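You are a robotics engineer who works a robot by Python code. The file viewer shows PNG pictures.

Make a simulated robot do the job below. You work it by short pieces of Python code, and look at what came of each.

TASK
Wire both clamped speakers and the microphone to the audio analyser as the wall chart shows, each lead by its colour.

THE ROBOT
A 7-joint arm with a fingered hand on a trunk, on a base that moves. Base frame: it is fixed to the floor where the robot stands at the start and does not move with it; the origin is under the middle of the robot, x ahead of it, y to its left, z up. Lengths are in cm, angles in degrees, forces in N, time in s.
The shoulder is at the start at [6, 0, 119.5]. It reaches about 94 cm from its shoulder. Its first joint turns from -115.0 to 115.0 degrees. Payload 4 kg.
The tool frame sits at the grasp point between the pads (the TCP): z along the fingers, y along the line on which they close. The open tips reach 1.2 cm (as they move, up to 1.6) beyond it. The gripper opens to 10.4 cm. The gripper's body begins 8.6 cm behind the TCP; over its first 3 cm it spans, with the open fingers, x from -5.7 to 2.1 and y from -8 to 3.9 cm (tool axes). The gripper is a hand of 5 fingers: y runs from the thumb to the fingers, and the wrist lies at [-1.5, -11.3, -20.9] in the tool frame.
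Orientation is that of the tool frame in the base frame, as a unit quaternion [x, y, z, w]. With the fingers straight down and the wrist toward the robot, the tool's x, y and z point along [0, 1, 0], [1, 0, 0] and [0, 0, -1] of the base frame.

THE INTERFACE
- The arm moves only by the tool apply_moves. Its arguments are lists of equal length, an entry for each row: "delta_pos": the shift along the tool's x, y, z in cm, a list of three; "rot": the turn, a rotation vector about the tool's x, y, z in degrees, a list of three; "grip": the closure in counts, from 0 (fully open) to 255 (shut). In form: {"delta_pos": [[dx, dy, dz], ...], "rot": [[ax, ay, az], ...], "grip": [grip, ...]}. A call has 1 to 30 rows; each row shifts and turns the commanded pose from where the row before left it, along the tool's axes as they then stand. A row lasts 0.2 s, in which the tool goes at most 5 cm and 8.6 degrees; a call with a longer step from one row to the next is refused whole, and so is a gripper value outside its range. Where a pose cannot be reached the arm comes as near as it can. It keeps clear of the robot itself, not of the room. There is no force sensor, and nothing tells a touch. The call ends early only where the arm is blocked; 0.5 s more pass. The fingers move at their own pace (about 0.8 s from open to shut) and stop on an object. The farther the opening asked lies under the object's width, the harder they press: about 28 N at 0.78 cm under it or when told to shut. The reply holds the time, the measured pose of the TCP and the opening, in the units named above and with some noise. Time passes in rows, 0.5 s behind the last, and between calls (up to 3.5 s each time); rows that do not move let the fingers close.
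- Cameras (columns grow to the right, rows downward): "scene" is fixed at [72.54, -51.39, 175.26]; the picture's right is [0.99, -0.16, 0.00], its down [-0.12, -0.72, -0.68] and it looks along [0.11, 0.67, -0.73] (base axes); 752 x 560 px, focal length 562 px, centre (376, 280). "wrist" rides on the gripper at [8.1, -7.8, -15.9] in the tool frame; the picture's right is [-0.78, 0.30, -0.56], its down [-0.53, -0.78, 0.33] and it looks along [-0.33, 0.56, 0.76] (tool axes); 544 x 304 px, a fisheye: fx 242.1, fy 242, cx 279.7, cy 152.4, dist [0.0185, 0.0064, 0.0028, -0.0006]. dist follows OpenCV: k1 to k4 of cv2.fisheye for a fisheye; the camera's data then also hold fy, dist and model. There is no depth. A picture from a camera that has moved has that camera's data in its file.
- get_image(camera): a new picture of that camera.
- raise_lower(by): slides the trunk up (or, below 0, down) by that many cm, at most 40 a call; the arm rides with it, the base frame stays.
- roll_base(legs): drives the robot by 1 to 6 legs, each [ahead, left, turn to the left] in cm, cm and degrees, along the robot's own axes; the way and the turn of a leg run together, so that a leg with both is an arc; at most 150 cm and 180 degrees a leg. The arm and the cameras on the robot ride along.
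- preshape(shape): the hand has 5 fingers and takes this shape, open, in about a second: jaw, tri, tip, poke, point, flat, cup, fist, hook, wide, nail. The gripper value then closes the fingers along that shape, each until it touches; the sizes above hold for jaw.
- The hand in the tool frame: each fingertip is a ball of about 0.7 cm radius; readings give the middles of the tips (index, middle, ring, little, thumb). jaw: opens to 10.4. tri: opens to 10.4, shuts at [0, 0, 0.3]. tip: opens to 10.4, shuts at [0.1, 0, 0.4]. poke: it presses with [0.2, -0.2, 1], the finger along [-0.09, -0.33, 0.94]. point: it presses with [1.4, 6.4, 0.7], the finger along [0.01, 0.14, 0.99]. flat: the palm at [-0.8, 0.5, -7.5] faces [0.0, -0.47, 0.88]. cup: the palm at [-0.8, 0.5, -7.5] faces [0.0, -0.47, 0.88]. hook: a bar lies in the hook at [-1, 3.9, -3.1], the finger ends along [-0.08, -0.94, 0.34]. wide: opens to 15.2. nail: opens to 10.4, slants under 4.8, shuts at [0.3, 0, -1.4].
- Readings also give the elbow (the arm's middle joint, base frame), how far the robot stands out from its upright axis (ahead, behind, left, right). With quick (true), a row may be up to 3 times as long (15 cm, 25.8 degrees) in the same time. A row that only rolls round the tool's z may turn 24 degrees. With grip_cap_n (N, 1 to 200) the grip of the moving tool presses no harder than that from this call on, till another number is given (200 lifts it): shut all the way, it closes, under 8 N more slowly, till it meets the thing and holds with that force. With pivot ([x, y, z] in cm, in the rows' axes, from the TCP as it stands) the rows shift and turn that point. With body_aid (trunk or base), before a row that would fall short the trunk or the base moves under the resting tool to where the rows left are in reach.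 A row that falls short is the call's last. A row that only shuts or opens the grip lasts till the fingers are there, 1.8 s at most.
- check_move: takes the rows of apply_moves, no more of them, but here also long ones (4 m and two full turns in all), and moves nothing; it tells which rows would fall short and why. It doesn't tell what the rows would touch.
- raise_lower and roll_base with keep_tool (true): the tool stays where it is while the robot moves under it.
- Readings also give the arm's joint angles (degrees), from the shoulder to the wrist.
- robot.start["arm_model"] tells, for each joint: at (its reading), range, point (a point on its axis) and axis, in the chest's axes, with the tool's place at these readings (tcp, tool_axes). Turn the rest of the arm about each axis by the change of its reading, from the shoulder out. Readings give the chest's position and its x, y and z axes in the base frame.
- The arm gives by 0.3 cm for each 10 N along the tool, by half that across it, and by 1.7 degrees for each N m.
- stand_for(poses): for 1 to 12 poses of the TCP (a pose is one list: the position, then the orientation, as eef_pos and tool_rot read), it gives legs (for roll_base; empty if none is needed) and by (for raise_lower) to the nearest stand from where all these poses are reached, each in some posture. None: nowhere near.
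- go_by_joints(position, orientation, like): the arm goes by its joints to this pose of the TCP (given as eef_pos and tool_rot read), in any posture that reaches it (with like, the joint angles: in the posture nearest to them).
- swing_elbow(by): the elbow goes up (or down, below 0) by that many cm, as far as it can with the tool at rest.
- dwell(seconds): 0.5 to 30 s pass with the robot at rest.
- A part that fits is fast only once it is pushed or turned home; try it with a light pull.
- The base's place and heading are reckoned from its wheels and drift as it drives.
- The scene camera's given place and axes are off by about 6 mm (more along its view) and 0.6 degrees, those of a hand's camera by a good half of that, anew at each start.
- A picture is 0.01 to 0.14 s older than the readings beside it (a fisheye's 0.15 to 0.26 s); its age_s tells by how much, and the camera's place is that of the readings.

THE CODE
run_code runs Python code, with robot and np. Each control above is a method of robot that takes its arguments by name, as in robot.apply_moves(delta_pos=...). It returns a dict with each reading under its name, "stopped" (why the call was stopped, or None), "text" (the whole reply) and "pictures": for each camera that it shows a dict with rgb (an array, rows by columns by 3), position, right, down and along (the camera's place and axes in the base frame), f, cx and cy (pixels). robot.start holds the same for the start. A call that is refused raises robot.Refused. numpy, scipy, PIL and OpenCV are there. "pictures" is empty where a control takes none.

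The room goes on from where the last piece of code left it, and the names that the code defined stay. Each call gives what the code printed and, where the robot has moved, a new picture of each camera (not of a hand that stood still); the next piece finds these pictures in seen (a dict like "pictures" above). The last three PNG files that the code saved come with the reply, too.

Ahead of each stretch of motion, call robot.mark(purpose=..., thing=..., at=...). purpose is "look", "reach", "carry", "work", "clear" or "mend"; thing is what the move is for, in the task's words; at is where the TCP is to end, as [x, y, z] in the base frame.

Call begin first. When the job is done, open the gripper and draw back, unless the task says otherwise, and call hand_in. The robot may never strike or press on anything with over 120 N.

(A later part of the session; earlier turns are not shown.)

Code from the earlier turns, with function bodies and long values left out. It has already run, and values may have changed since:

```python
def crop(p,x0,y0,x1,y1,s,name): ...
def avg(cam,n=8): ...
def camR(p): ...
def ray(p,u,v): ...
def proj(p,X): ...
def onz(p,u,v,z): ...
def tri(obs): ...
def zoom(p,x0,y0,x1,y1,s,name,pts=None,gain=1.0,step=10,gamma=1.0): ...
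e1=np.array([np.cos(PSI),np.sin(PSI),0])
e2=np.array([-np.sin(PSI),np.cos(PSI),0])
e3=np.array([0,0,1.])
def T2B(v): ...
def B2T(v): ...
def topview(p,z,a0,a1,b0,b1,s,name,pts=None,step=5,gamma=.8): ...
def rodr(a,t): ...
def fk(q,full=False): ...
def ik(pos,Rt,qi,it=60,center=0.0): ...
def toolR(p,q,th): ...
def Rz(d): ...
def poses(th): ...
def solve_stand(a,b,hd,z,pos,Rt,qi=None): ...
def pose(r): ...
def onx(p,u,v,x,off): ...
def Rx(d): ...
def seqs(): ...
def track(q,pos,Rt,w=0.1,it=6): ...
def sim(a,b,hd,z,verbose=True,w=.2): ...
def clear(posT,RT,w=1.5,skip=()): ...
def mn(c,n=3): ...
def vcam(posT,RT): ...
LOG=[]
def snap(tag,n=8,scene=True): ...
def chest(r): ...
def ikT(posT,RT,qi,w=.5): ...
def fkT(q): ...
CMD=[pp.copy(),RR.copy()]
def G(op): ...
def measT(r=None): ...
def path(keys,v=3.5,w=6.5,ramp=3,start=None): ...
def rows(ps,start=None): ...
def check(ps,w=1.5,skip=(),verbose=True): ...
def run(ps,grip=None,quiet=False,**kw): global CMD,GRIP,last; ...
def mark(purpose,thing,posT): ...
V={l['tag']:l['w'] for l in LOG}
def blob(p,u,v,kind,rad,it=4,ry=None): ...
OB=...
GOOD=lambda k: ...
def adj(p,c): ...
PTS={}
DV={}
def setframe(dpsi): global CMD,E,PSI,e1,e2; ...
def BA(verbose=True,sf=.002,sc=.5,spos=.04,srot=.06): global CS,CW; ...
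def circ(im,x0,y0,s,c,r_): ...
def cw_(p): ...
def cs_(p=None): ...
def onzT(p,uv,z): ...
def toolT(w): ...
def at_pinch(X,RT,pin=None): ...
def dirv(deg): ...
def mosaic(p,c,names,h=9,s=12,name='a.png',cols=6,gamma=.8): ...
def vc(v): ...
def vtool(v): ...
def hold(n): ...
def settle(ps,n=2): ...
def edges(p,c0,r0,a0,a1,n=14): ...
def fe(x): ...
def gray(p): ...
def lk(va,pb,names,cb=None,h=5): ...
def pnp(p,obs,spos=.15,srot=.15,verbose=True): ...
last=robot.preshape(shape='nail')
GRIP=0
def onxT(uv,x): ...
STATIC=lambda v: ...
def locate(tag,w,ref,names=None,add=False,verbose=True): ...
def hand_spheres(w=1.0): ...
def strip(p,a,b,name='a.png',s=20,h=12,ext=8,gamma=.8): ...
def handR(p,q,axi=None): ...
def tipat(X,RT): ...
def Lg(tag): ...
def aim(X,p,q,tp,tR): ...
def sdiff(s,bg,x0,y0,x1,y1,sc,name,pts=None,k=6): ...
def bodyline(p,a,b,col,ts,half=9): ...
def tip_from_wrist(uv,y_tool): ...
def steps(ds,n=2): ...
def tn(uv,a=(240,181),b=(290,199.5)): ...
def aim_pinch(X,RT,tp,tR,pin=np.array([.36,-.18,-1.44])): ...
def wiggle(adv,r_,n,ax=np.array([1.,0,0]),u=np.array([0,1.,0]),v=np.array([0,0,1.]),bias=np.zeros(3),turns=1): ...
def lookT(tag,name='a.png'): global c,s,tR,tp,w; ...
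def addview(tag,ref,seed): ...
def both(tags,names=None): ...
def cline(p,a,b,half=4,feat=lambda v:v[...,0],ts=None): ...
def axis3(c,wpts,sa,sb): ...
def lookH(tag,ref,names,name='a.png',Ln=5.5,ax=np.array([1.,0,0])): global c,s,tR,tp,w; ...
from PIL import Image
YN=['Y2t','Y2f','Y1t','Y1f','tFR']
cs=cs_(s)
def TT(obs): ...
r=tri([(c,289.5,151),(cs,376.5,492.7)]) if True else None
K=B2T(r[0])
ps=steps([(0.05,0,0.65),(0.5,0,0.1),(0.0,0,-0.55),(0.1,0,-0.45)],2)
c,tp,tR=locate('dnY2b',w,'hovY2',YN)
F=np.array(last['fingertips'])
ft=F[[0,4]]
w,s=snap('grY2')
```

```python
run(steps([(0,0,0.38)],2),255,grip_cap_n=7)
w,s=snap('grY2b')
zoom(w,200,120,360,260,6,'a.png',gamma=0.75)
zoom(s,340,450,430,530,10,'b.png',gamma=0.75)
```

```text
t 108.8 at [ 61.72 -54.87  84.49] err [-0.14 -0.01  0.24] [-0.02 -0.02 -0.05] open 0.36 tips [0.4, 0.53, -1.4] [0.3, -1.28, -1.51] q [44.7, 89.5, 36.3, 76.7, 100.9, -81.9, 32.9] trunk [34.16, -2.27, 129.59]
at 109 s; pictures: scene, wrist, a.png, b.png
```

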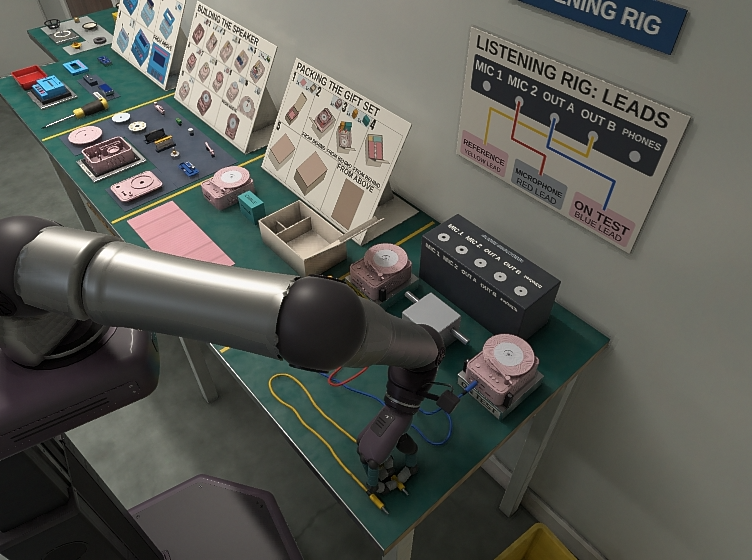

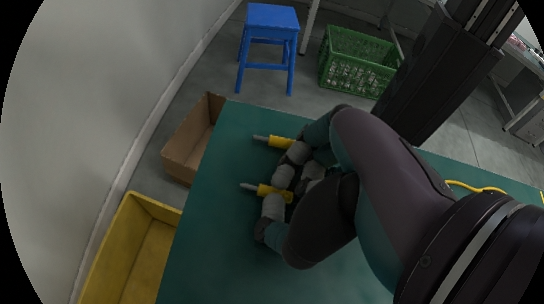

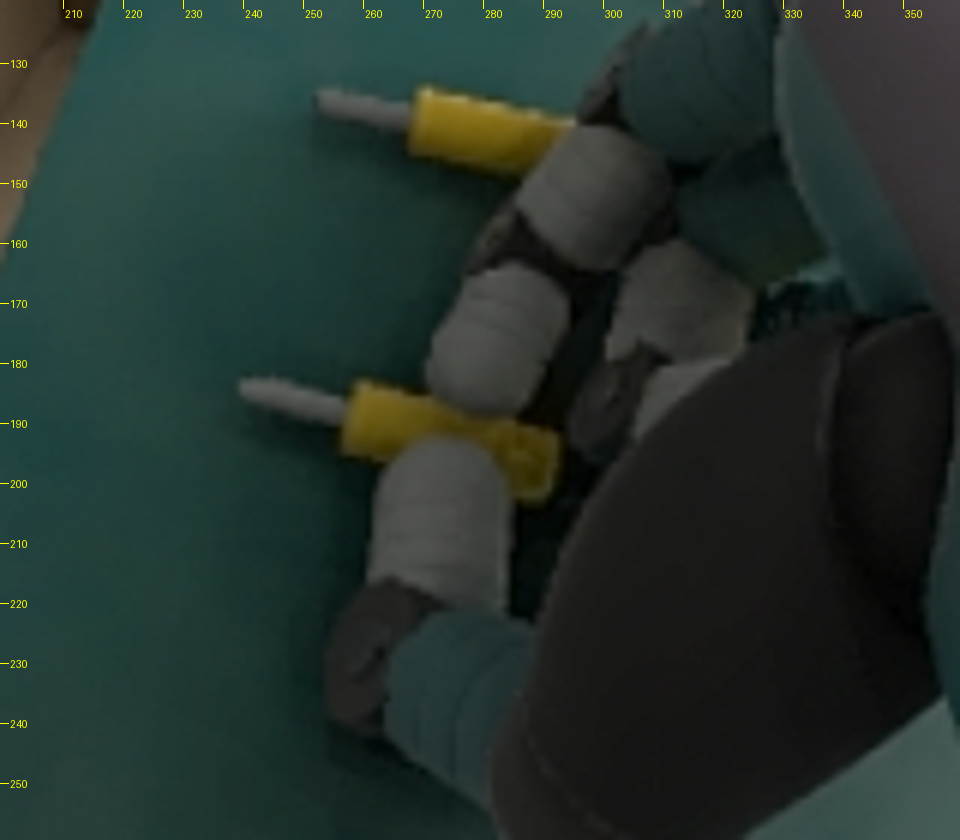

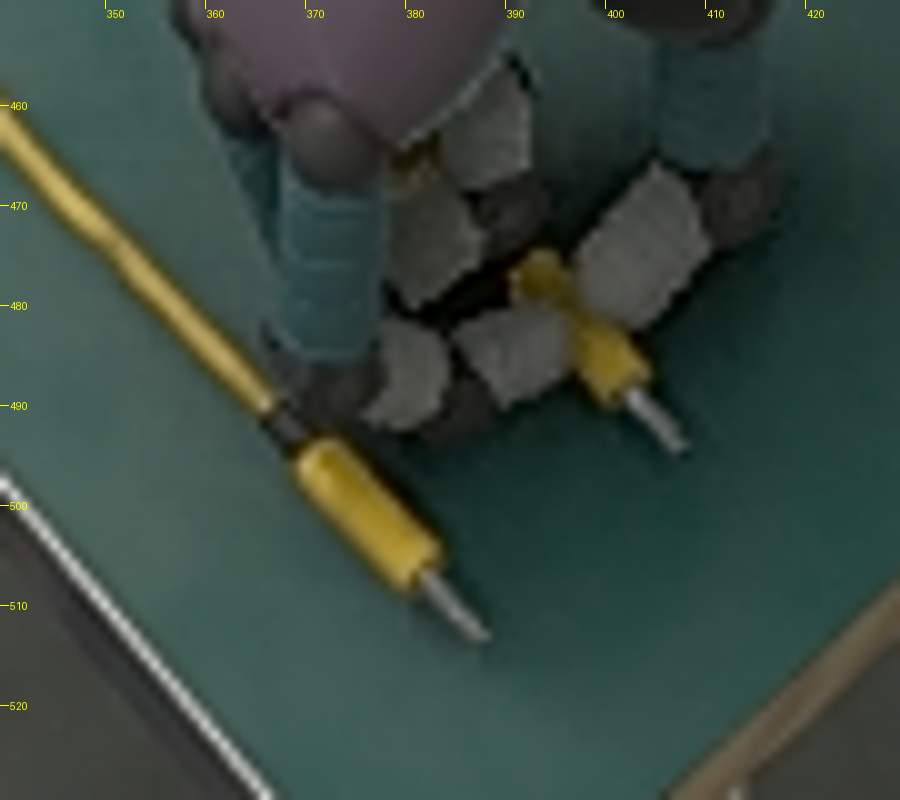

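```python
for t_ in ['gr2','preT1','preT3']:
    r_=Lg(t_)['r']; print(t_, r_['opening'], np.array(r_['fingertips'])[[0,4]].tolist())
ps=steps([(0,0,0.5),(0,0,0.8),(0,0,0.8),(0,0,0.8),(0,0,0.8)],1)
mark('carry','yellow lead plug to the reference speaker',ps[-1][0])
run(ps,255,grip_cap_n=7)
w,s=snap('liftY2')
zoom(w,200,120,360,260,6,'a.png',gamma=0.75)
zoom(s,340,435,430,525,10,'b.png',gamma=0.75)
```

```text
gr2 0.31 [[0.43, 0.73, -1.34], [0.48, -1.22, -1.55]]
preT1 0.21 [[0.43, 0.73, -1.34], [0.31, -1.26, -1.55]]
preT3 0.21 [[0.43, 0.73, -1.34], [0.33, -1.09, -1.46]]
t 110.5 at [ 61.86 -54.74  87.9 ] err [-0.    0.11 -0.05] [-0.07  0.09 -0.07] open 0.21 tips [0.39, 0.53, -1.33] [0.3, -1.28, -1.51] q [45.9, 84.6, 37.7, 81.1, 102.6, -83.6, 33.0] trunk [34.17, -2.28, 129.58]
at 111 s; pictures: scene, wrist, a.png, b.png
```

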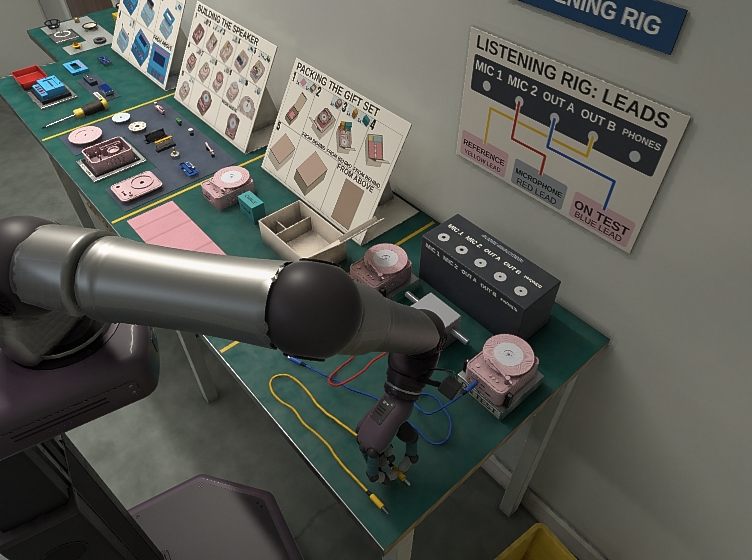

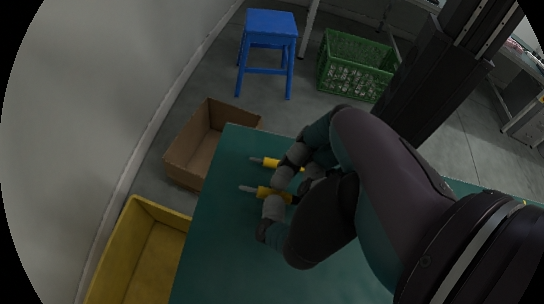

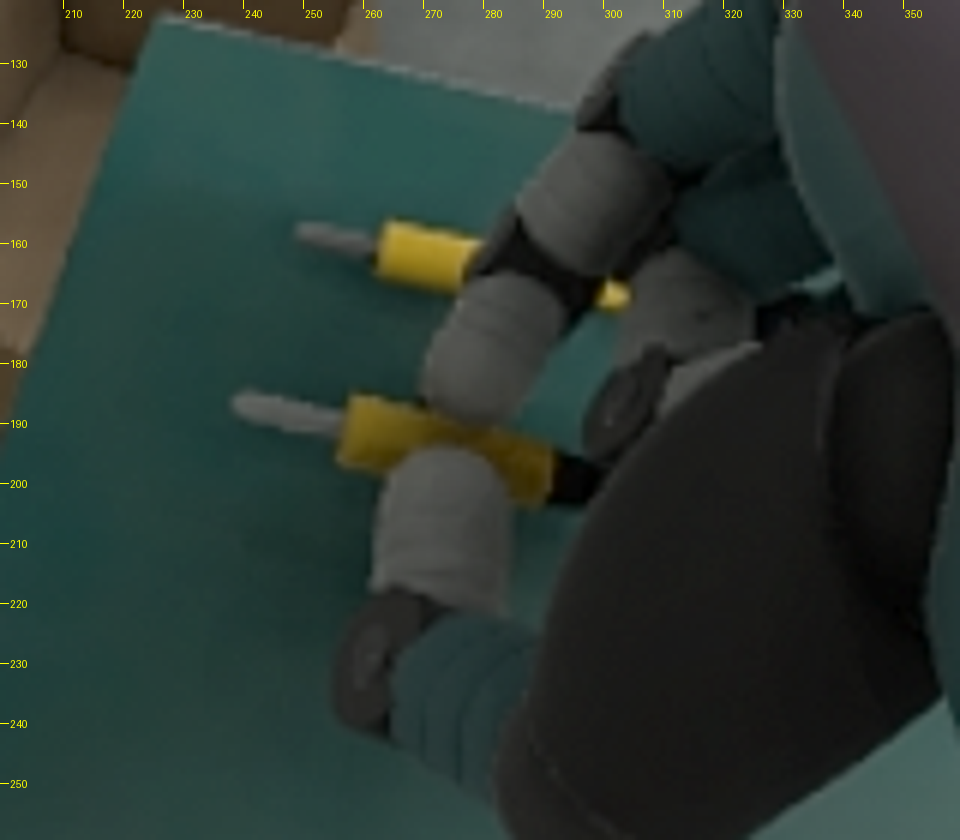

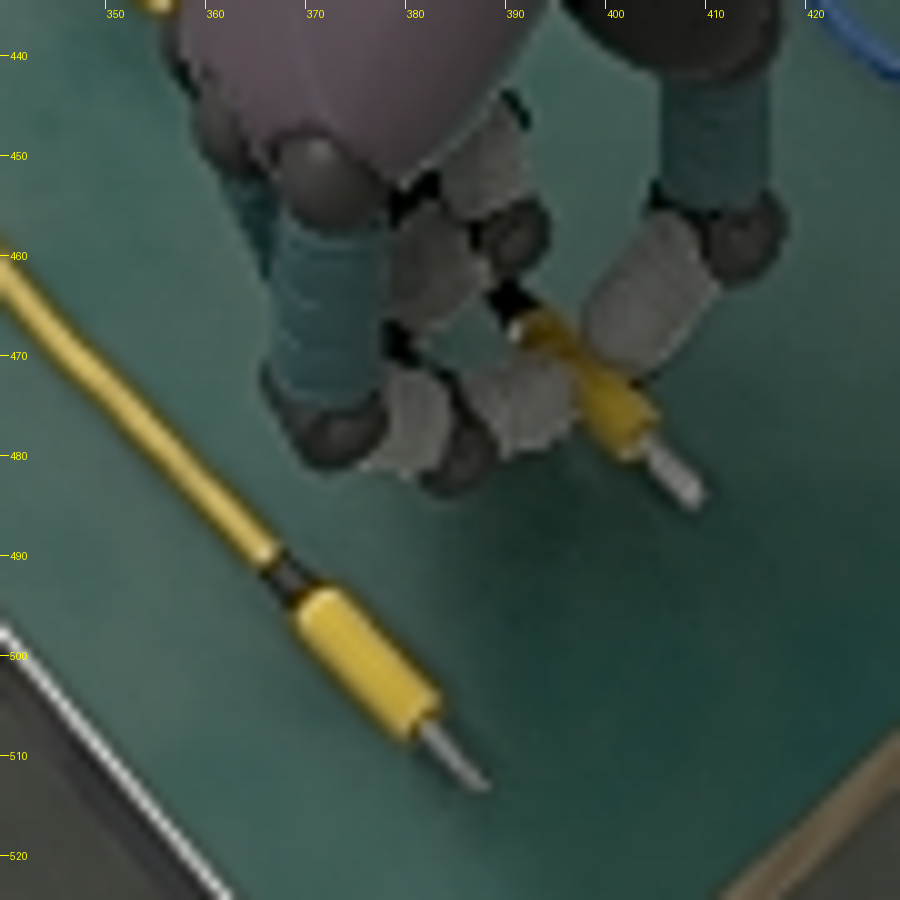

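```python
from scipy.ndimage import map_coordinates, gaussian_filter
from scipy.optimize import least_squares
from scipy.spatial.transform import Rotation as R
cs=cs_(s)
im1,f1=strip(w,(238,186.7),(291.5,199.5),'a.png',s=16,h=12,ext=8,gamma=0.7)
im2,f2=strip(s,(409.3,484.6),(391.8,466.6),'b.png',s=28,h=8,ext=6,gamma=0.7)
im3,f3=strip(s,(387.8,513.3),(370.6,494.6),'c.png',s=28,h=8,ext=6,gamma=0.7)
```

```text
at 111 s; pictures: a.png, b.png, c.png
```

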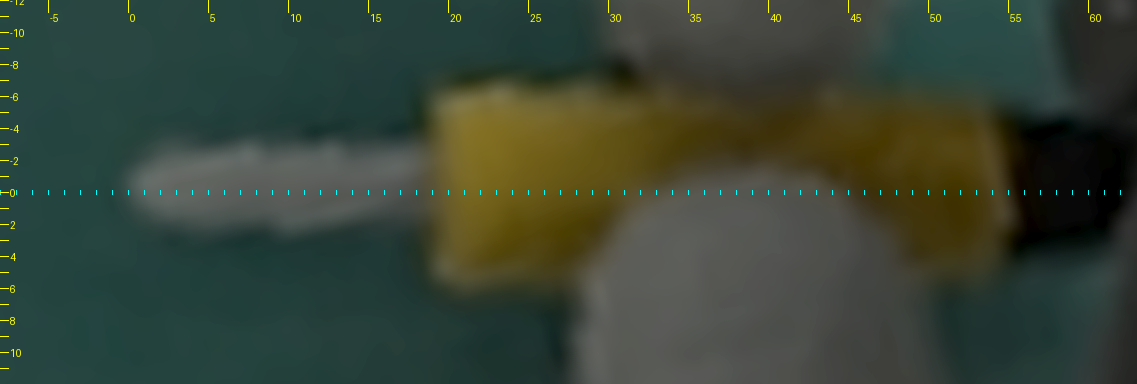

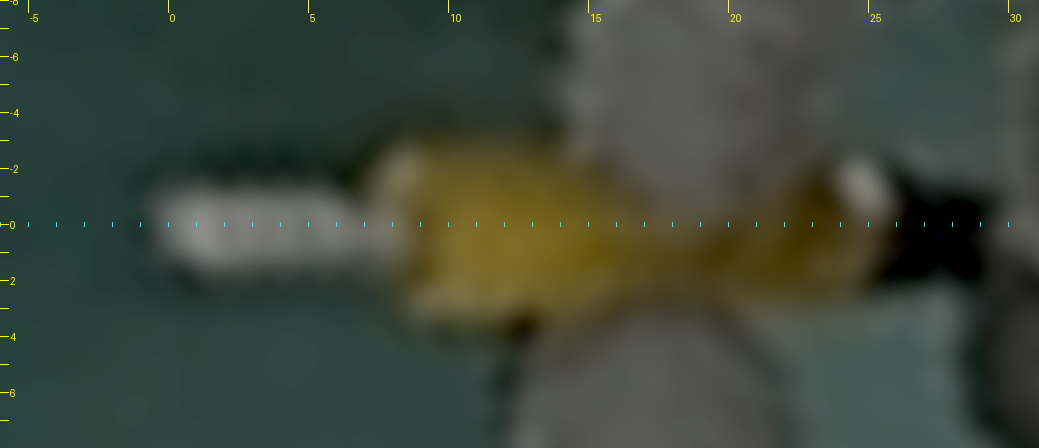

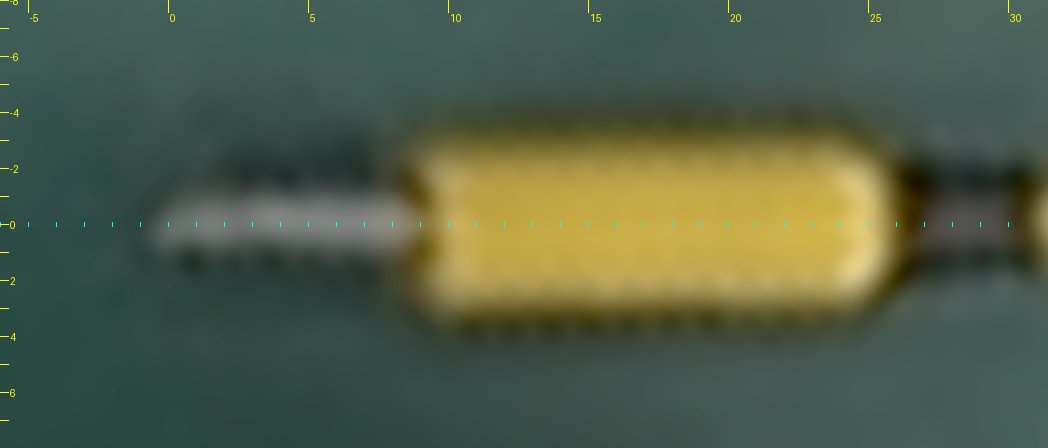

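```python
# twin plug as landmark (scene -> bench plane)
PTS['Y1t']=onzT(cs,f3(-0.4,0.0),85.79); PTS['Y1f']=onzT(cs,f3(8.7,0.05),85.79)
print(PTS['Y1t'],PTS['Y1f'],onzT(cs,f3(24.8,0.0),85.79))
V['liftY2']=w
ob=lk('hovY2',w,['tFR'])
zoom(w,235,145,295,175,16,'a.png',gamma=0.7,step=5)
ob={'Y1t':(248.7,157.7),'Y1f':(262.2,161.0),'tFR':(225.4,121.6)}
DV['liftY2']=pnp(w,ob)
c=vc('liftY2'); tp,tR=vtool('liftY2'); print(tp-CMD[0])
P3=axis3(c,[f1(0,0.0),f1(18.9,-0.35),f1(54.3,-0.35)],f2(0,0.1),f2(27,0.45))
print(P3)
```

```text
[ 57.42 -57.53  85.79] [ 57.4  -56.1   85.79] [ 57.35 -53.51  85.79]
pnp 3 rms 0.32 [ 0.08 -0.26 -0.03  0.1   0.05  0.05] []
[-0.2  -0.04  0.29]
[[ 62.06 -57.41  89.17]
 [ 62.05 -55.98  89.19]
 [ 62.08 -53.3   89.1 ]]
at 111 s; pictures: a.png
```

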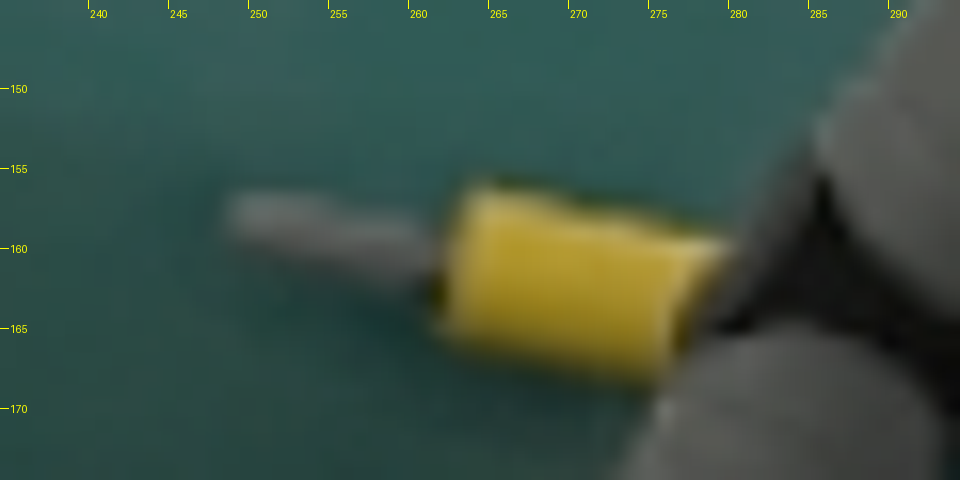

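```python
P3=np.array(P3)
TIP=tR.T@(P3[0]-tp); AXI=tR.T@(P3[0]-P3[2]); AXI/=np.linalg.norm(AXI)
print('TIP',TIP,'AXI',AXI)
TIPY=TIP.copy(); AXIY=AXI.copy(); UVY=[f1(0,0.0),f1(18.9,-0.35),f1(54.3,-0.35)]
H=PTS['ref'].copy()
def rollq(p,deg):
    # hand direction: up, rolled about p toward the right of p
    rt=np.cross(p,e3); rt/=np.linalg.norm(rt)
    return np.cos(np.radians(deg))*e3+np.sin(np.radians(deg))*rt
EA=np.array([1.,0,0]); EB=np.array([0,1.,0]); EZ=np.array([0,0,1.])
print(e1,e2,e3,dirv(0),dirv(90))
def rq(p,deg):
    p=np.array(p,float); rt=np.cross(p,EZ); rt/=np.linalg.norm(rt)
    return np.cos(np.radians(deg))*EZ+np.sin(np.radians(deg))*rt
def K(X,yaw,roll):
    p=dirv(yaw); return tipat(np.array(X,float),handR(p,rq(p,roll)))
print(K((80,-19.05,90.8),0,30))
for roll,a_ in [(30,79.5),(30,80.5),(35,80.5),(45,83),(50,85),(55,85),(60,85)]:
    k=K((a_,-19.05,90.8),0,roll)
    print(roll,a_,mn(clear(k[0],k[1],1.5)))
```

```text
TIP [ 2.6  -0.76  0.23] AXI [ 0.9  -0.14  0.42]
[0.84 0.54 0.  ] [-0.54  0.84  0.  ] [0. 0. 1.] [1. 0. 0.] [0. 1. 0.]
(array([ 77.47, -18.96,  89.82]), array([[ 0.9 , -0.14,  0.42],
       [-0.32, -0.86,  0.4 ],
       [ 0.3 , -0.5 , -0.81]]))
30 79.5 [('orange', 1.0), ('lid', 2.0), ('table', 4.2)]
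30 80.5 [('orange', 1.0), ('lid', 2.0), ('table', 4.2)]
35 80.5 [('orange', 1.1), ('lid', 2.4), ('table', 3.9)]
45 83 [('lid', 0.3), ('orange', 1.4), ('ref', 2.4)]
50 85 [('lid', -0.6), ('ref', 0.4), ('refb', 1.3)]
55 85 [('ref', 0.4), ('lid', 0.5), ('refb', 1.1)]
60 85 [('ref', 0.4), ('refb', 1.0), ('lid', 1.6)]
at 111 s; pictures: none, as the robot has not moved
```

```python
for roll,a_ in [(62,85.2),(65,85.2),(68,85.2)]:
    k=K((a_,-19.05,90.8),0,roll)
    print(roll,a_,{k_:round(float(v),1) for k_,v in clear(k[0],k[1],1.5).items() if v<5})
keys=[K((63.5,-54.5,93.5),-80,0),K((68.5,-42,97),-45,5),K((75,-27,96),-12,20),K((78.5,-20.3,92.3),-2,29),K((80.3,-19.05,90.8),0,30)]
ps=settle(path(keys,v=3.0,w=5.5,ramp=3),2)
print(len(ps)); check(ps)
k2=K((83,-19.05,90.8),0,62); k3=K((85.2,-19.05,90.8),0,62)
ps2=ps+path([k2,k3],start=keys[-1]); check(ps2)
q0=np.array(last['joint angles'])
print(ikT(keys[-1][0],keys[-1][1],q0))
```

```text
62 85.2 {'table': 2.0, 'ref': 0.2, 'refd': 3.2, 'refb': 0.8, 'orange': 2.3, 'lid': 2.0}
65 85.2 {'table': 1.8, 'ref': 0.2, 'refd': 3.2, 'refb': 0.7, 'orange': 2.4, 'lid': 2.7}
68 85.2 {'table': 1.6, 'ref': 0.2, 'refd': 3.2, 'refb': 0.6, 'orange': 2.4, 'lid': 3.4}
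23
23 rows [('orange', 1.0), ('lid', 2.0), ('table', 4.2), ('ref', 5.1)] every row is in reach
fingertips at the last pose, as now bent (base frame): [[76.0, 25.1, 90.7], [73.9, 23.2, 94.1], [72.2, 22.7, 94.4], [71.1, 22.2, 94.6], [75.2, 26.5, 91.7]]
31 rows [('ref', 0.2), ('refb', 0.8), ('orange', 1.0), ('lid', 2.0)] every row is in reach
fingertips at the last pose, as now bent (base frame): [[80.0, 27.9, 90.1], [78.8, 24.5, 92.8], [77.3, 23.8, 93.3], [76.2, 23.2, 93.5], [79.6, 28.6, 91.9]]
(array([  -4.85,  140.31,   27.64,   90.08,  -60.37, -115.  ,  -25.26]), np.float64(2.6807705777466455))
at 111 s; pictures: scene, wrist
```

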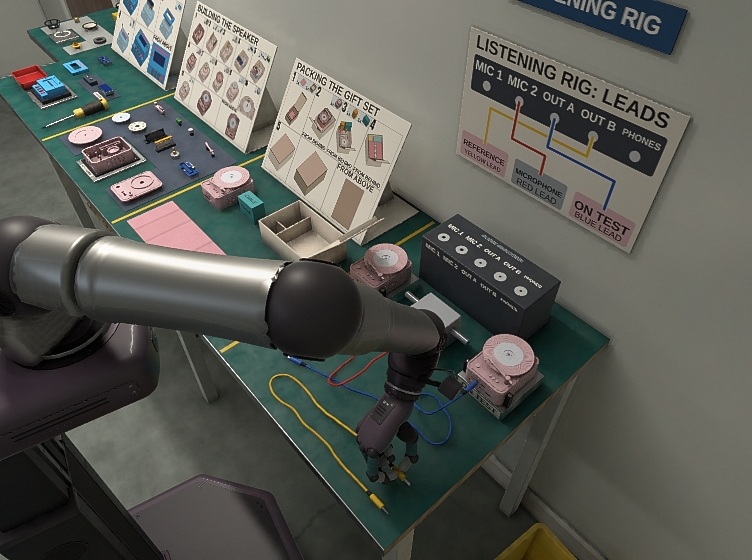

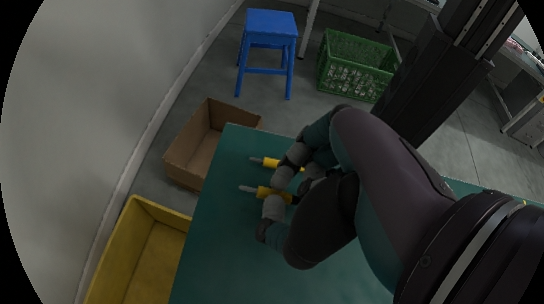

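```python
keys=[K((63.5,-54.5,93.5),-80,0),K((68.5,-42,97),-45,5),K((75,-27.5,96),-12,20),K((78.6,-21,93),-2,29),K((80.3,-19.4,91.2),0,31)]
ps=settle(path(keys,v=2.6,w=5.0,ramp=3),2)
q=q0.copy()
for i,k in enumerate(ps):
    q,e=ikT(k[0],k[1],q)
    if i%4==0 or i==len(ps)-1: print(i,np.round(q),round(float(e),2))
print(len(ps))
mark('carry','yellow lead plug to the reference speaker',ps[-1][0])
run(ps,255,grip_cap_n=10)
w,s=snap('preY1')
Image.fromarray(np.clip(w['rgb'],0,255).astype(np.uint8)).resize((1360,760),Image.LANCZOS).save('a.png')
zoom(s,290,220,440,340,7,'b.png',gamma=0.75)
```

```text
0 [ -4. 155. -26.  74. 133. -66. 172.] 22.74
4 [-14. 155. -25.  83. 133. -72. 172.] 14.48
8 [-25. 155. -21.  93. 135. -83. 172.] 7.98
12 [ -29.  153.  -11.   99.  134. -100.  172.] 0.17
16 [ -26.  142.    0.  101.  151. -114.  142.] 0.0
20 [  -6.  137.   25.   94.  -76. -115.   -9.] 2.84
24 [ -14.  143.   16.   90. -164. -115.   85.] 0.3
25
t 115.9 at [ 77.74 -19.37  90.14] err [-0.03 -0.07 -0.08] [ 0.08 -0.19  0.21] open 0.2 tips [0.44, 0.51, -1.34] [0.3, -1.28, -1.51] q [26.9, 80.3, 49.3, 110.7, 63.3, -55.7, 15.0] trunk [34.29, -2.28, 129.64]
at 116 s; pictures: scene, wrist, a.png, b.png
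```

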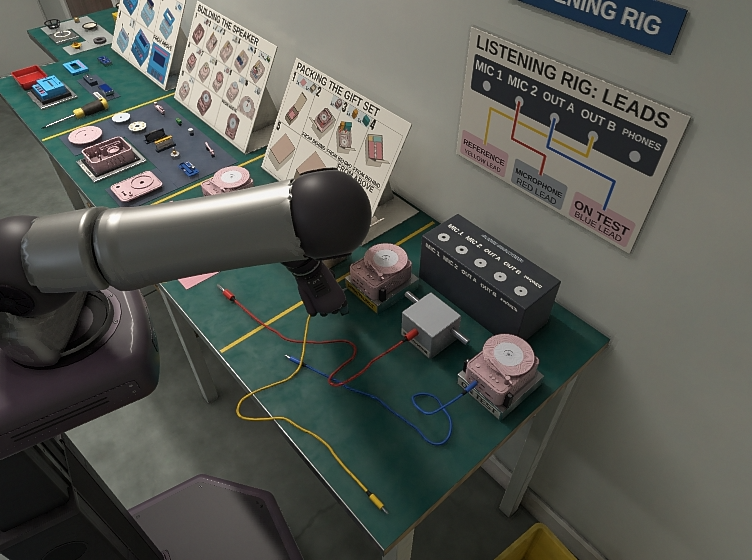

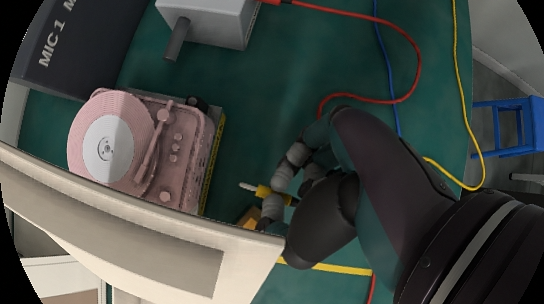

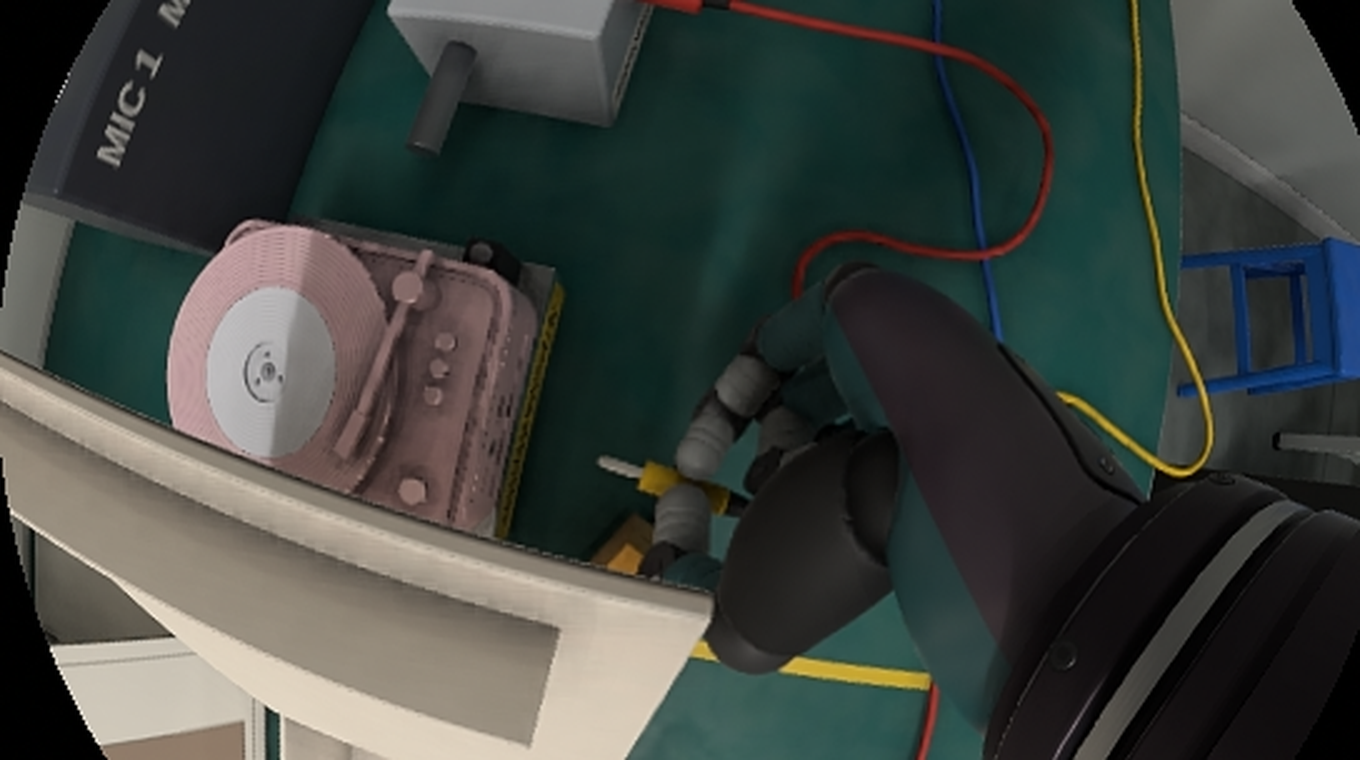

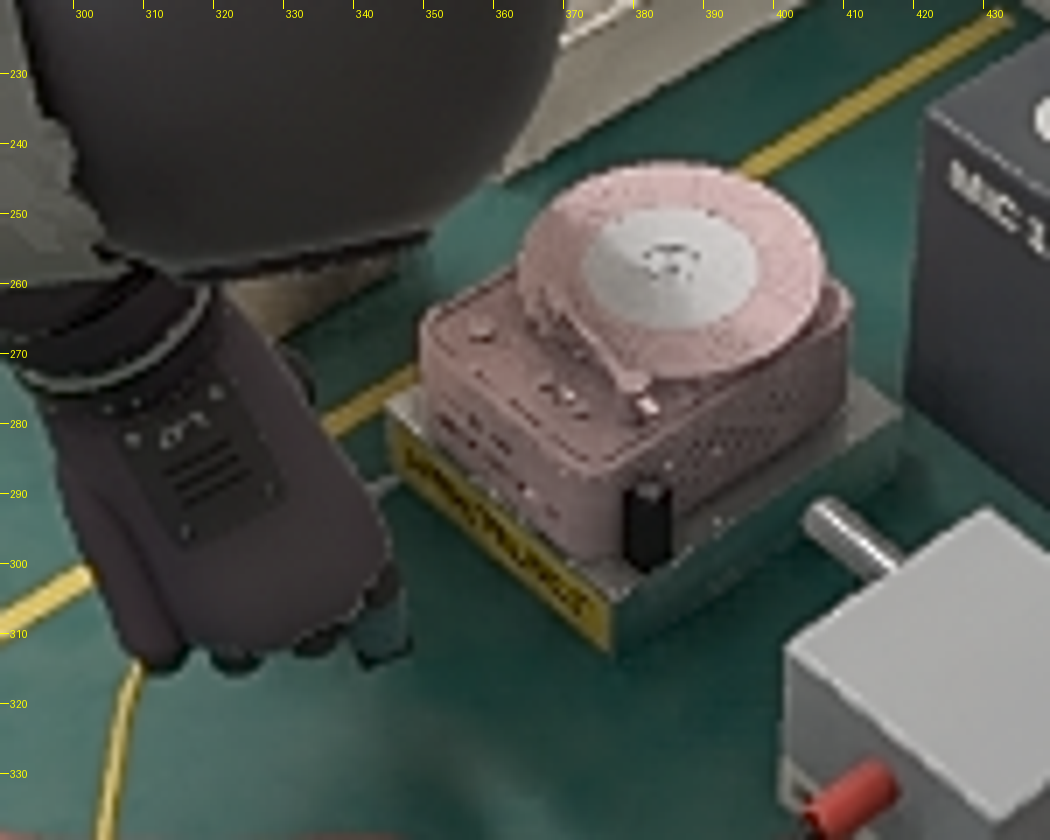

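```python
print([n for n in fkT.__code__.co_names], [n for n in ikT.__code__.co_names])
dR=PTS['ref']-PTS['tst']
for n in ['tK','tb1','tb2','tb3','tP','tdisc','tlTL','tlBL','tlTR','tlBR','tO']:
    PTS['r'+n[1:]]=PTS[n]+dR
RN2=['rK','rb1','rb2','rb3','rP','rdisc','rlTR','rlBR','ref','mTL','mTLb','mBL','aTLf','lidF','oB']
cw=cw_(w)
im=mosaic(w,cw,RN2,h=12,s=9,name='a.png',cols=6)
cs=cs_(s)
im=mosaic(s,cs,['rK','rb1','rb2','rb3','rP','rdisc','rlTR','rlBR','rlTL','rlBL','ref','tst'],h=6,s=18,name='b.png',cols=6)
im=mosaic(V['preT1'],vc('preT1'),['tK','tb1','tb2','tb3','tP','tdisc','tlTR','tlBR','tlTL','tlBL','tst','tO'],h=12,s=9,name='c.png',cols=6)
```

```text
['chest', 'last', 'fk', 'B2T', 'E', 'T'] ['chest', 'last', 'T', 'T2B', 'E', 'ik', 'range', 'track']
at 116 s; pictures: a.png, b.png, c.png
```

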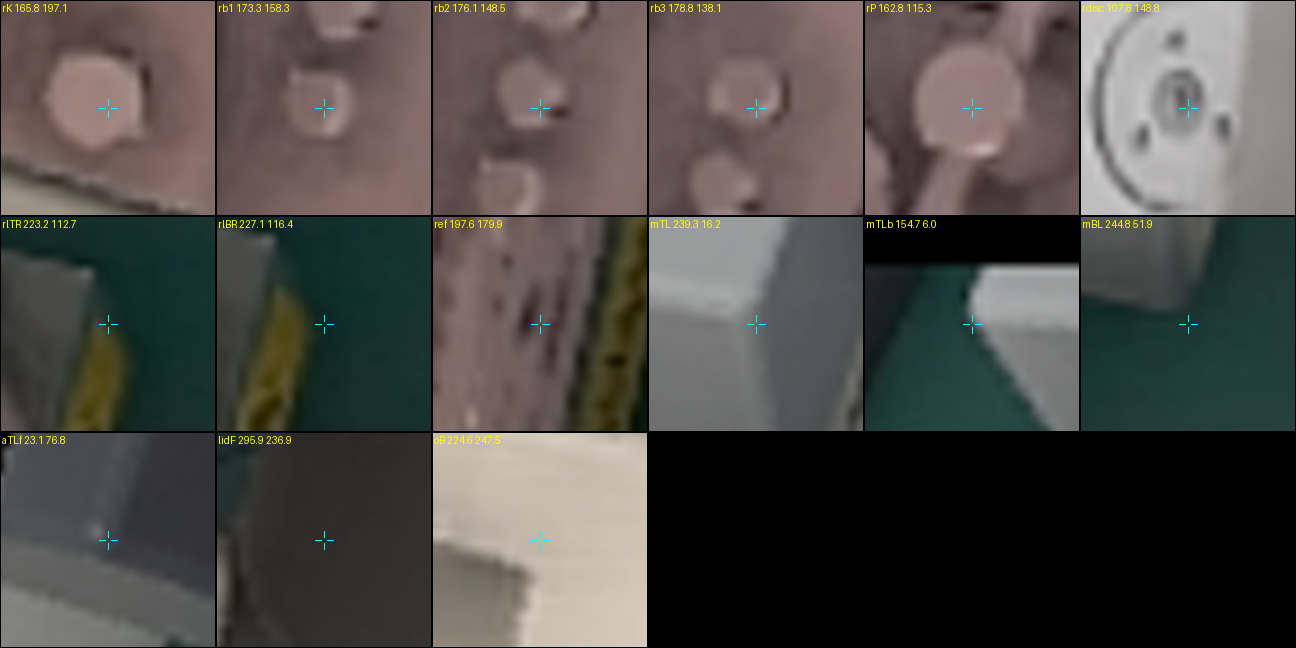

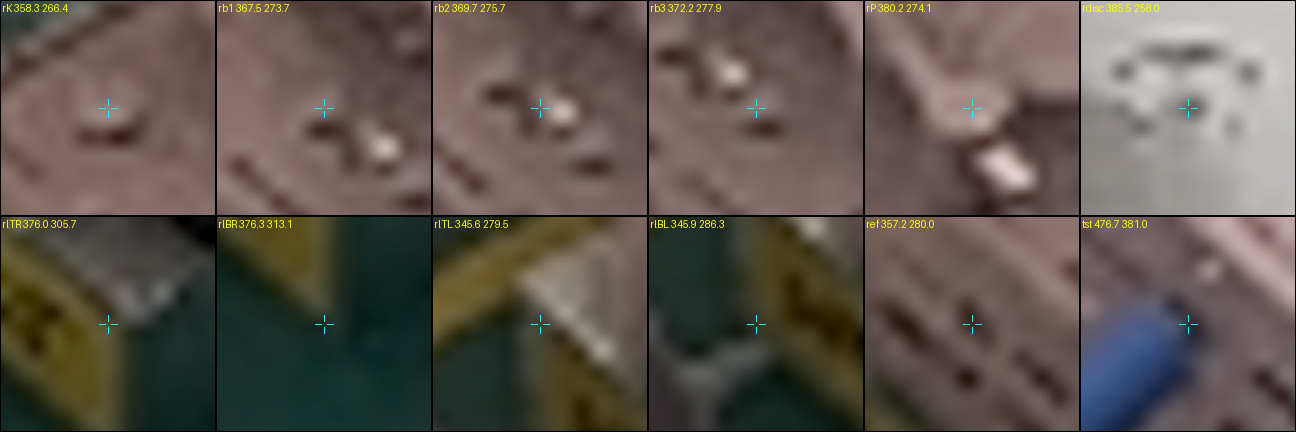

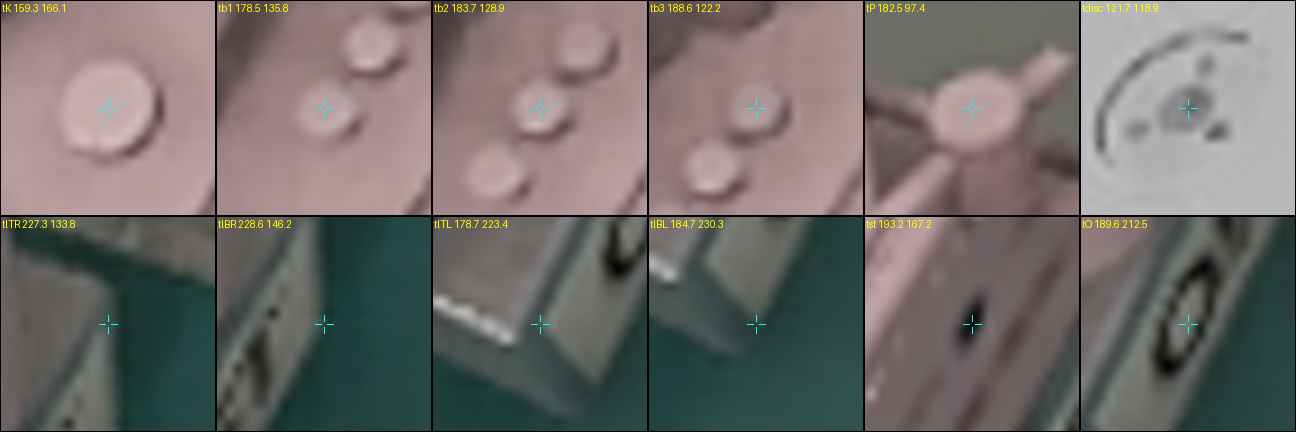

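```python
off={'rK':(-1.55,-1.1),'rb1':(-0.9,-0.7),'rb2':(-1.45,-1.7),'rb3':(-1.55,-1.8),'rP':(-0.35,-1.2),'rdisc':(-1.1,-0.8),'ref':(-1.0,-1.3),'mTL':(-1.3,-1.3),'mTLb':(-0.2,-1.5),'mBL':(-0.55,-1.5),'aTLf':(-1.2,-0.8)}
ob={n:tuple(proj(cw,T2B(PTS[n]))+np.array(o)) for n,o in off.items()}
V['preY1']=w; OB['preY1']=ob; DV['preY1']=pnp(w,ob)
c=vc('preY1'); tp,tR=vtool('preY1'); print('tool-CMD',tp-CMD[0])
print({n:np.round(np.array(ob[n])-proj(c,T2B(PTS[n])),1).tolist() for n in ob})
im1,f1=strip(w,(238,186.7),(291.5,199.5),'a.png',s=16,h=12,ext=8,gamma=0.7)
Xt=tp+tR@TIP; print('pred tip',Xt,'axis',tR@AXI)
pts=[proj(cs,T2B(Xt)),proj(cs,T2B(Xt-1.4*tR@AXI))]
print(pts)
zoom(s,334,274,364,298,30,'b.png',gamma=0.7,step=2)
sb=[L['tag'] for L in LOG if L['s'] is not None and np.abs(L['s']['rgb'][275:284,345:365].astype(float)-s['rgb'][275:284,345:365]).mean()<25]
print(sb)
```

```text
pnp 11 rms 0.38 [ 0.06  0.06  0.06 -0.13  0.    0.02] [('rP', [-0.9, -0.2])]
tool-CMD [-0.09  0.09 -0.11]
{'rK': [-0.4, 0.1], 'rb1': [0.2, 0.6], 'rb2': [-0.3, -0.4], 'rb3': [-0.4, -0.5], 'rP': [0.9, 0.2], 'rdisc': [-0.0, 0.4], 'ref': [0.0, -0.1], 'mTL': [-0.4, 0.2], 'mTLb': [0.7, -0.3], 'mBL': [0.2, -0.3], 'aTLf': [-0.2, 0.3]}
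pred tip [ 80.21 -19.31  91.1 ] axis [1. 0. 0.]
[array([345.45, 287.38]), array([340.12, 290.74])]
['start', 'stand', 'wp1', 'wp2', 'hovB2', 'dnB2', 'grB2', 'liftB2', 'nail1', 'dn2', 'gr2', 'lift2', 'preT1', 'preT2', 'preT3', 'inT1', 'inT4', 'inT5', 'inT6', 'inT7', 'hovR2', 'dnR2', 'grR2', 'liftR2', 'preM1', 'sep1', 'hovR2b', 'dnR2b', 'grR2b', 'liftR2b', 'preM2', 'hovY2', 'hovY2b', 'dnY2', 'dnY2b', 'grY2', 'grY2b', 'liftY2', 'preY1']
at 116 s; pictures: a.png, b.png
```

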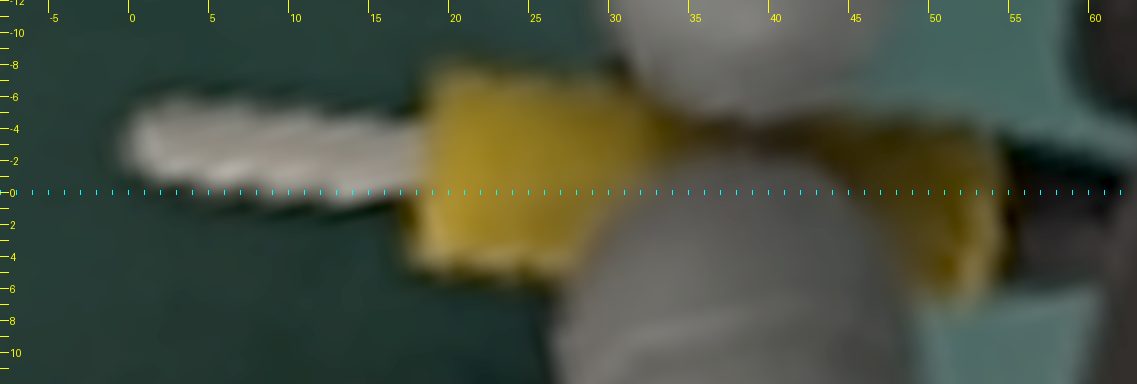

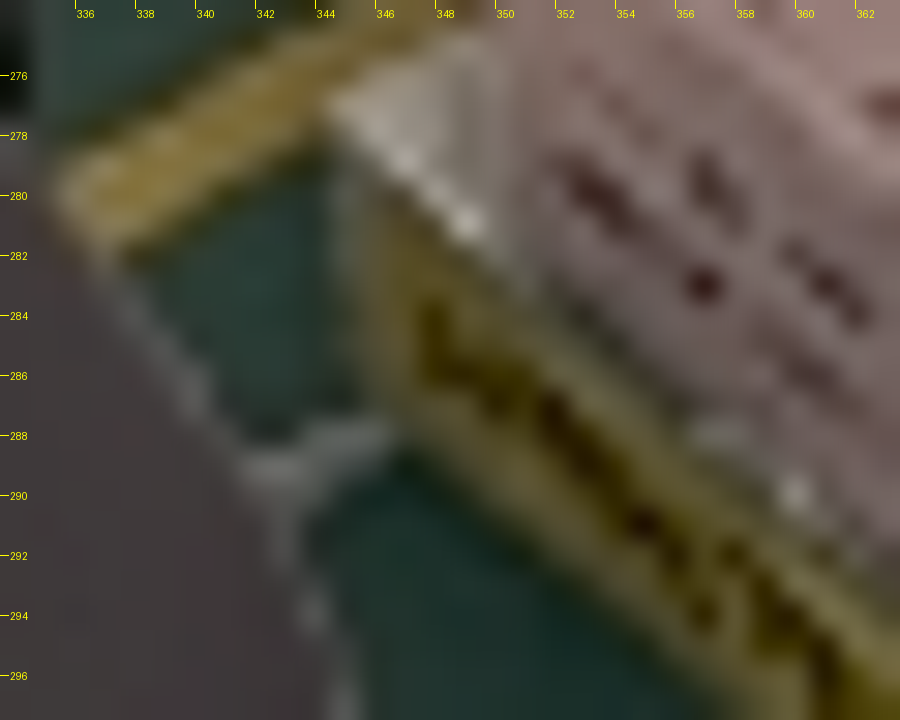

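```python
bg=Lg('preM2')['s']
A=s['rgb'].astype(float); B=bg['rgb'].astype(float)
g=A[300:312,350:362].mean()/B[300:312,350:362].mean(); print(g)
np.set_printoptions(linewidth=200,precision=2,suppress=True)
print(np.round(A[284:294,339:350,2]).astype(int))
print(np.round(B[284:294,339:350,2]*g).astype(int))
print(np.round(A[284:294,339:350,0]).astype(int))
print(np.round(B[284:294,339:350,0]*g).astype(int))
```

```text
0.7749325106054763
[[29 26 27 26 23 19 19 24 16  0 21]
 [48 25 26 27 26 21 24 26 21  0 10]
 [43 50 26 26 26 20 17 24 19  0  0]
 [34 53 25 22 21 19 15 26 20 22 18]
 [32 34 40 21 20 49 59 53 24 20 22]
 [32 31 36 62 70 54 43 29  6 10 19]
 [31 31 30 43 50 43 20 14 14  8  9]
 [31 31 29 30 44 19 16 19 20 17 11]
 [31 31 30 29 42 19 20 20 19 20 17]
 [31 30 30 28 30 34 21 21 20 20 21]]
[[13 12 21 22 24 29 28 17 11 12 10]
 [14 12 12 25 25 24 21 12 12  9  5]
 [15 13 11 16 36 19 11 10 10  5 14]
 [15 13 11 11 26 10  8 10  6  9 33]
 [15 15 12 10 23  5  7  7  6 34 26]
 [14 14 13 11 17 29  5  5 11 12 22]
 [13 13 13 11 12 26  1 10 39 15  8]
 [12 13 13 12 11 34  7 30 19 16 11]
 [12 13 13 12 10 29 49 19 17 21 17]
 [12 14 13 12 11 22 36 43 19 19 22]]
[[26 21 20 18 16 16 27 50 54 31 57]
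 [48 22 20 19 19 17 31 48 55 30 45]
 [46 50 22 20 19 17 20 41 47 29 23]
 [38 55 23 18 17 17 16 35 41 49 49]
 [36 38 42 20 19 49 59 55 33 39 49]
 [36 35 40 65 72 55 41 26  6 16 37]
 [36 35 34 48 53 43 15  7  7  6 15]
 [35 35 34 34 46 17 10 11 11  9  7]
 [35 35 34 33 44 17 14 12 10 11  9]
 [35 34 34 32 33 33 15 13 12 11 12]]
[[15 13 20 19 22 29 30 19 12 14 15]
 [15 14 12 25 25 26 22 13 13 13 13]
 [15 15 12 18 37 20 12 12 13 12 28]
 [15 15 12 12 28 12  9 13 12 23 53]
 [15 16 13 12 25  6  9  9 13 50 50]
 [15 15 15 13 19 31  6  6 14 21 40]
 [15 15 15 13 14 28  2 10 37 15 14]
 [14 15 15 14 12 36  9 29 14  9  7]
 [14 15 15 14 12 30 50 17 12 13  9]
 [13 15 15 14 12 25 38 43 16 12 13]]
at 116 s; pictures: none, as the robot has not moved
```

```python
wp=[f1(-0.3,-3.15),f1(9,-2.3),f1(18.2,-1.35),f1(54.0,1.4)]
P3=np.array(axis3(c,wp,(346.5,287.72),(342,289.9))); print(P3)
print([np.round(tR.T@(x-tp),2) for x in P3], TIPY)
print(tri([(c,*wp[0]),(cs,346.7,287.7)]), B2T(tri([(c,*wp[0]),(cs,346.7,287.7)])[0]))
# model: rigid plug turning about its pinch point
def plug_from_wrist(uvs,TIP0,AXI0,dpin=2.9,Ls=(0,1.43,4.11),sp=0.05,sa=4.0):
    c0=vcam(np.zeros(3),np.eye(3))
    piv=TIP0-dpin*AXI0
    def f(x):
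        ax=R.from_rotvec(np.radians(x[3:6])).apply(AXI0); t=piv+x[:3]+dpin*ax
        r=[(proj(c0,T2B(t-L*ax))-np.array(u))/0.25 for L,u in zip(Ls,uvs)]
        return np.r_[np.ravel(r),x[:3]/sp,x[3:6]/sa]
    o=least_squares(f,np.zeros(6)); x=o.x
    ax=R.from_rotvec(np.radians(x[3:6])).apply(AXI0)
    return piv+x[:3]+dpin*ax,ax,x,o.fun[:2*len(uvs)]*0.25
print(plug_from_wrist(UVY,TIPY,AXIY))
print(plug_from_wrist([wp[0],wp[2],wp[3]],TIPY,AXIY))
```

```text
[[ 80.23 -19.55  91.15]
 [ 79.53 -19.5   91.19]
 [ 78.84 -19.44  91.22]
 [ 76.17 -19.23  91.39]]
[array([ 2.71, -0.58,  0.1 ]), array([ 2.07, -0.55, -0.21]), array([ 1.44, -0.53, -0.5 ]), array([-0.96, -0.43, -1.67])] [ 2.6  -0.76  0.23]
(array([78.08, 27.01, 91.19]), [0.04, 0.04]) [ 80.26 -19.59  91.19]
(array([ 3.14, -0.79,  0.32]), array([ 0.91, -0.15,  0.38]), array([ 0.5 , -0.  ,  0.19,  0.58,  2.15, -0.54]), array([ 0.44, -0.04,  0.4 ,  0.39,  0.1 ,  0.03]))
(array([ 3.21, -0.59,  0.29]), array([ 0.93, -0.07,  0.37]), array([ 0.53, -0.04,  0.2 , -1.33,  3.33,  3.93]), array([ 0.35,  0.18,  0.72,  0.18, -0.06, -0.01]))
at 116 s; pictures: none, as the robot has not moved
```

```python
C0=(c,tp.copy(),tR.copy())
def plug_from_wrist(uvs,TIP0,AXI0,dpin=2.9,Ls=(0,1.43,4.11),sp=0.05,sa=4.0):
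    c0,p0,R0=C0
    piv=TIP0-dpin*AXI0
    def f(x):
        ax=R.from_rotvec(np.radians(x[3:6])).apply(AXI0); t=piv+x[:3]+dpin*ax
        r=[(proj(c0,T2B(p0+R0@(t-L*ax)))-np.array(u))/0.25 for L,u in zip(Ls,uvs)]
        return np.r_[np.ravel(r),x[:3]/sp,x[3:6]/sa]
    o=least_squares(f,np.zeros(6)); x=o.x
    ax=R.from_rotvec(np.radians(x[3:6])).apply(AXI0)
    return piv+x[:3]+dpin*ax,ax,x,o.fun[:2*len(uvs)]*0.25
print(plug_from_wrist(UVY,TIPY,AXIY))
r_=plug_from_wrist([wp[0],wp[2],wp[3]],TIPY,AXIY); print(r_)
T1=tR.T@(P3[0]-tp); A1=tR.T@(P3[0]-P3[3]); A1/=np.linalg.norm(A1); print(T1,A1)
TIP=0.6*T1+0.4*r_[0]; AXI=0.4*A1+0.6*r_[1]; AXI/=np.linalg.norm(AXI); print(TIP,AXI)
TIPY2=TIP.copy(); AXIY2=AXI.copy()
p=EA
k1=aim(np.array([81.3,-19.2,90.9]),p,rq(p,48),tp,tR)
k2=aim(np.array([82.9,-19.05,90.77]),p,rq(p,60),tp,tR)
ps=settle(path([k1,k2],v=0.8,w=4.5,ramp=2),2); check(ps)
k3=aim(np.array([85.2,-19.05,90.77]),p,rq(p,60),tp,tR)
print({k_:round(float(v),1) for k_,v in clear(k3[0],k3[1],1.5).items() if v<5})
```

```text
(array([ 2.6 , -0.74,  0.25]), array([ 0.9 , -0.13,  0.42]), array([ 0.01,  0.01,  0.  , -0.13, -0.31,  0.19]), array([-0.01, -0.17, -0.03,  0.25,  0.04, -0.07]))
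(array([ 2.67, -0.52,  0.23]), array([ 0.91, -0.05,  0.41]), array([ 0.04, -0.03,  0.02, -2.15,  0.61,  4.81]), array([-0.06,  0.04,  0.29,  0.02, -0.14, -0.08]))
[ 2.71 -0.58  0.1 ] [ 0.9  -0.04  0.43]
[ 2.69 -0.55  0.15] [ 0.91 -0.04  0.42]
10 rows [('orange', 1.6), ('table', 2.1), ('ref', 2.6), ('refb', 2.6)] every row is in reach
fingertips at the last pose, as now bent (base frame): [[78.2, 26.8, 90.2], [77.1, 23.0, 92.8], [75.5, 22.2, 93.0], [74.4, 21.7, 93.2], [77.7, 27.4, 91.9]]
{'table': 2.1, 'ref': 0.3, 'refd': 3.3, 'refb': 0.5, 'orange': 2.3, 'lid': 2.2}
at 116 s; pictures: scene, wrist
```

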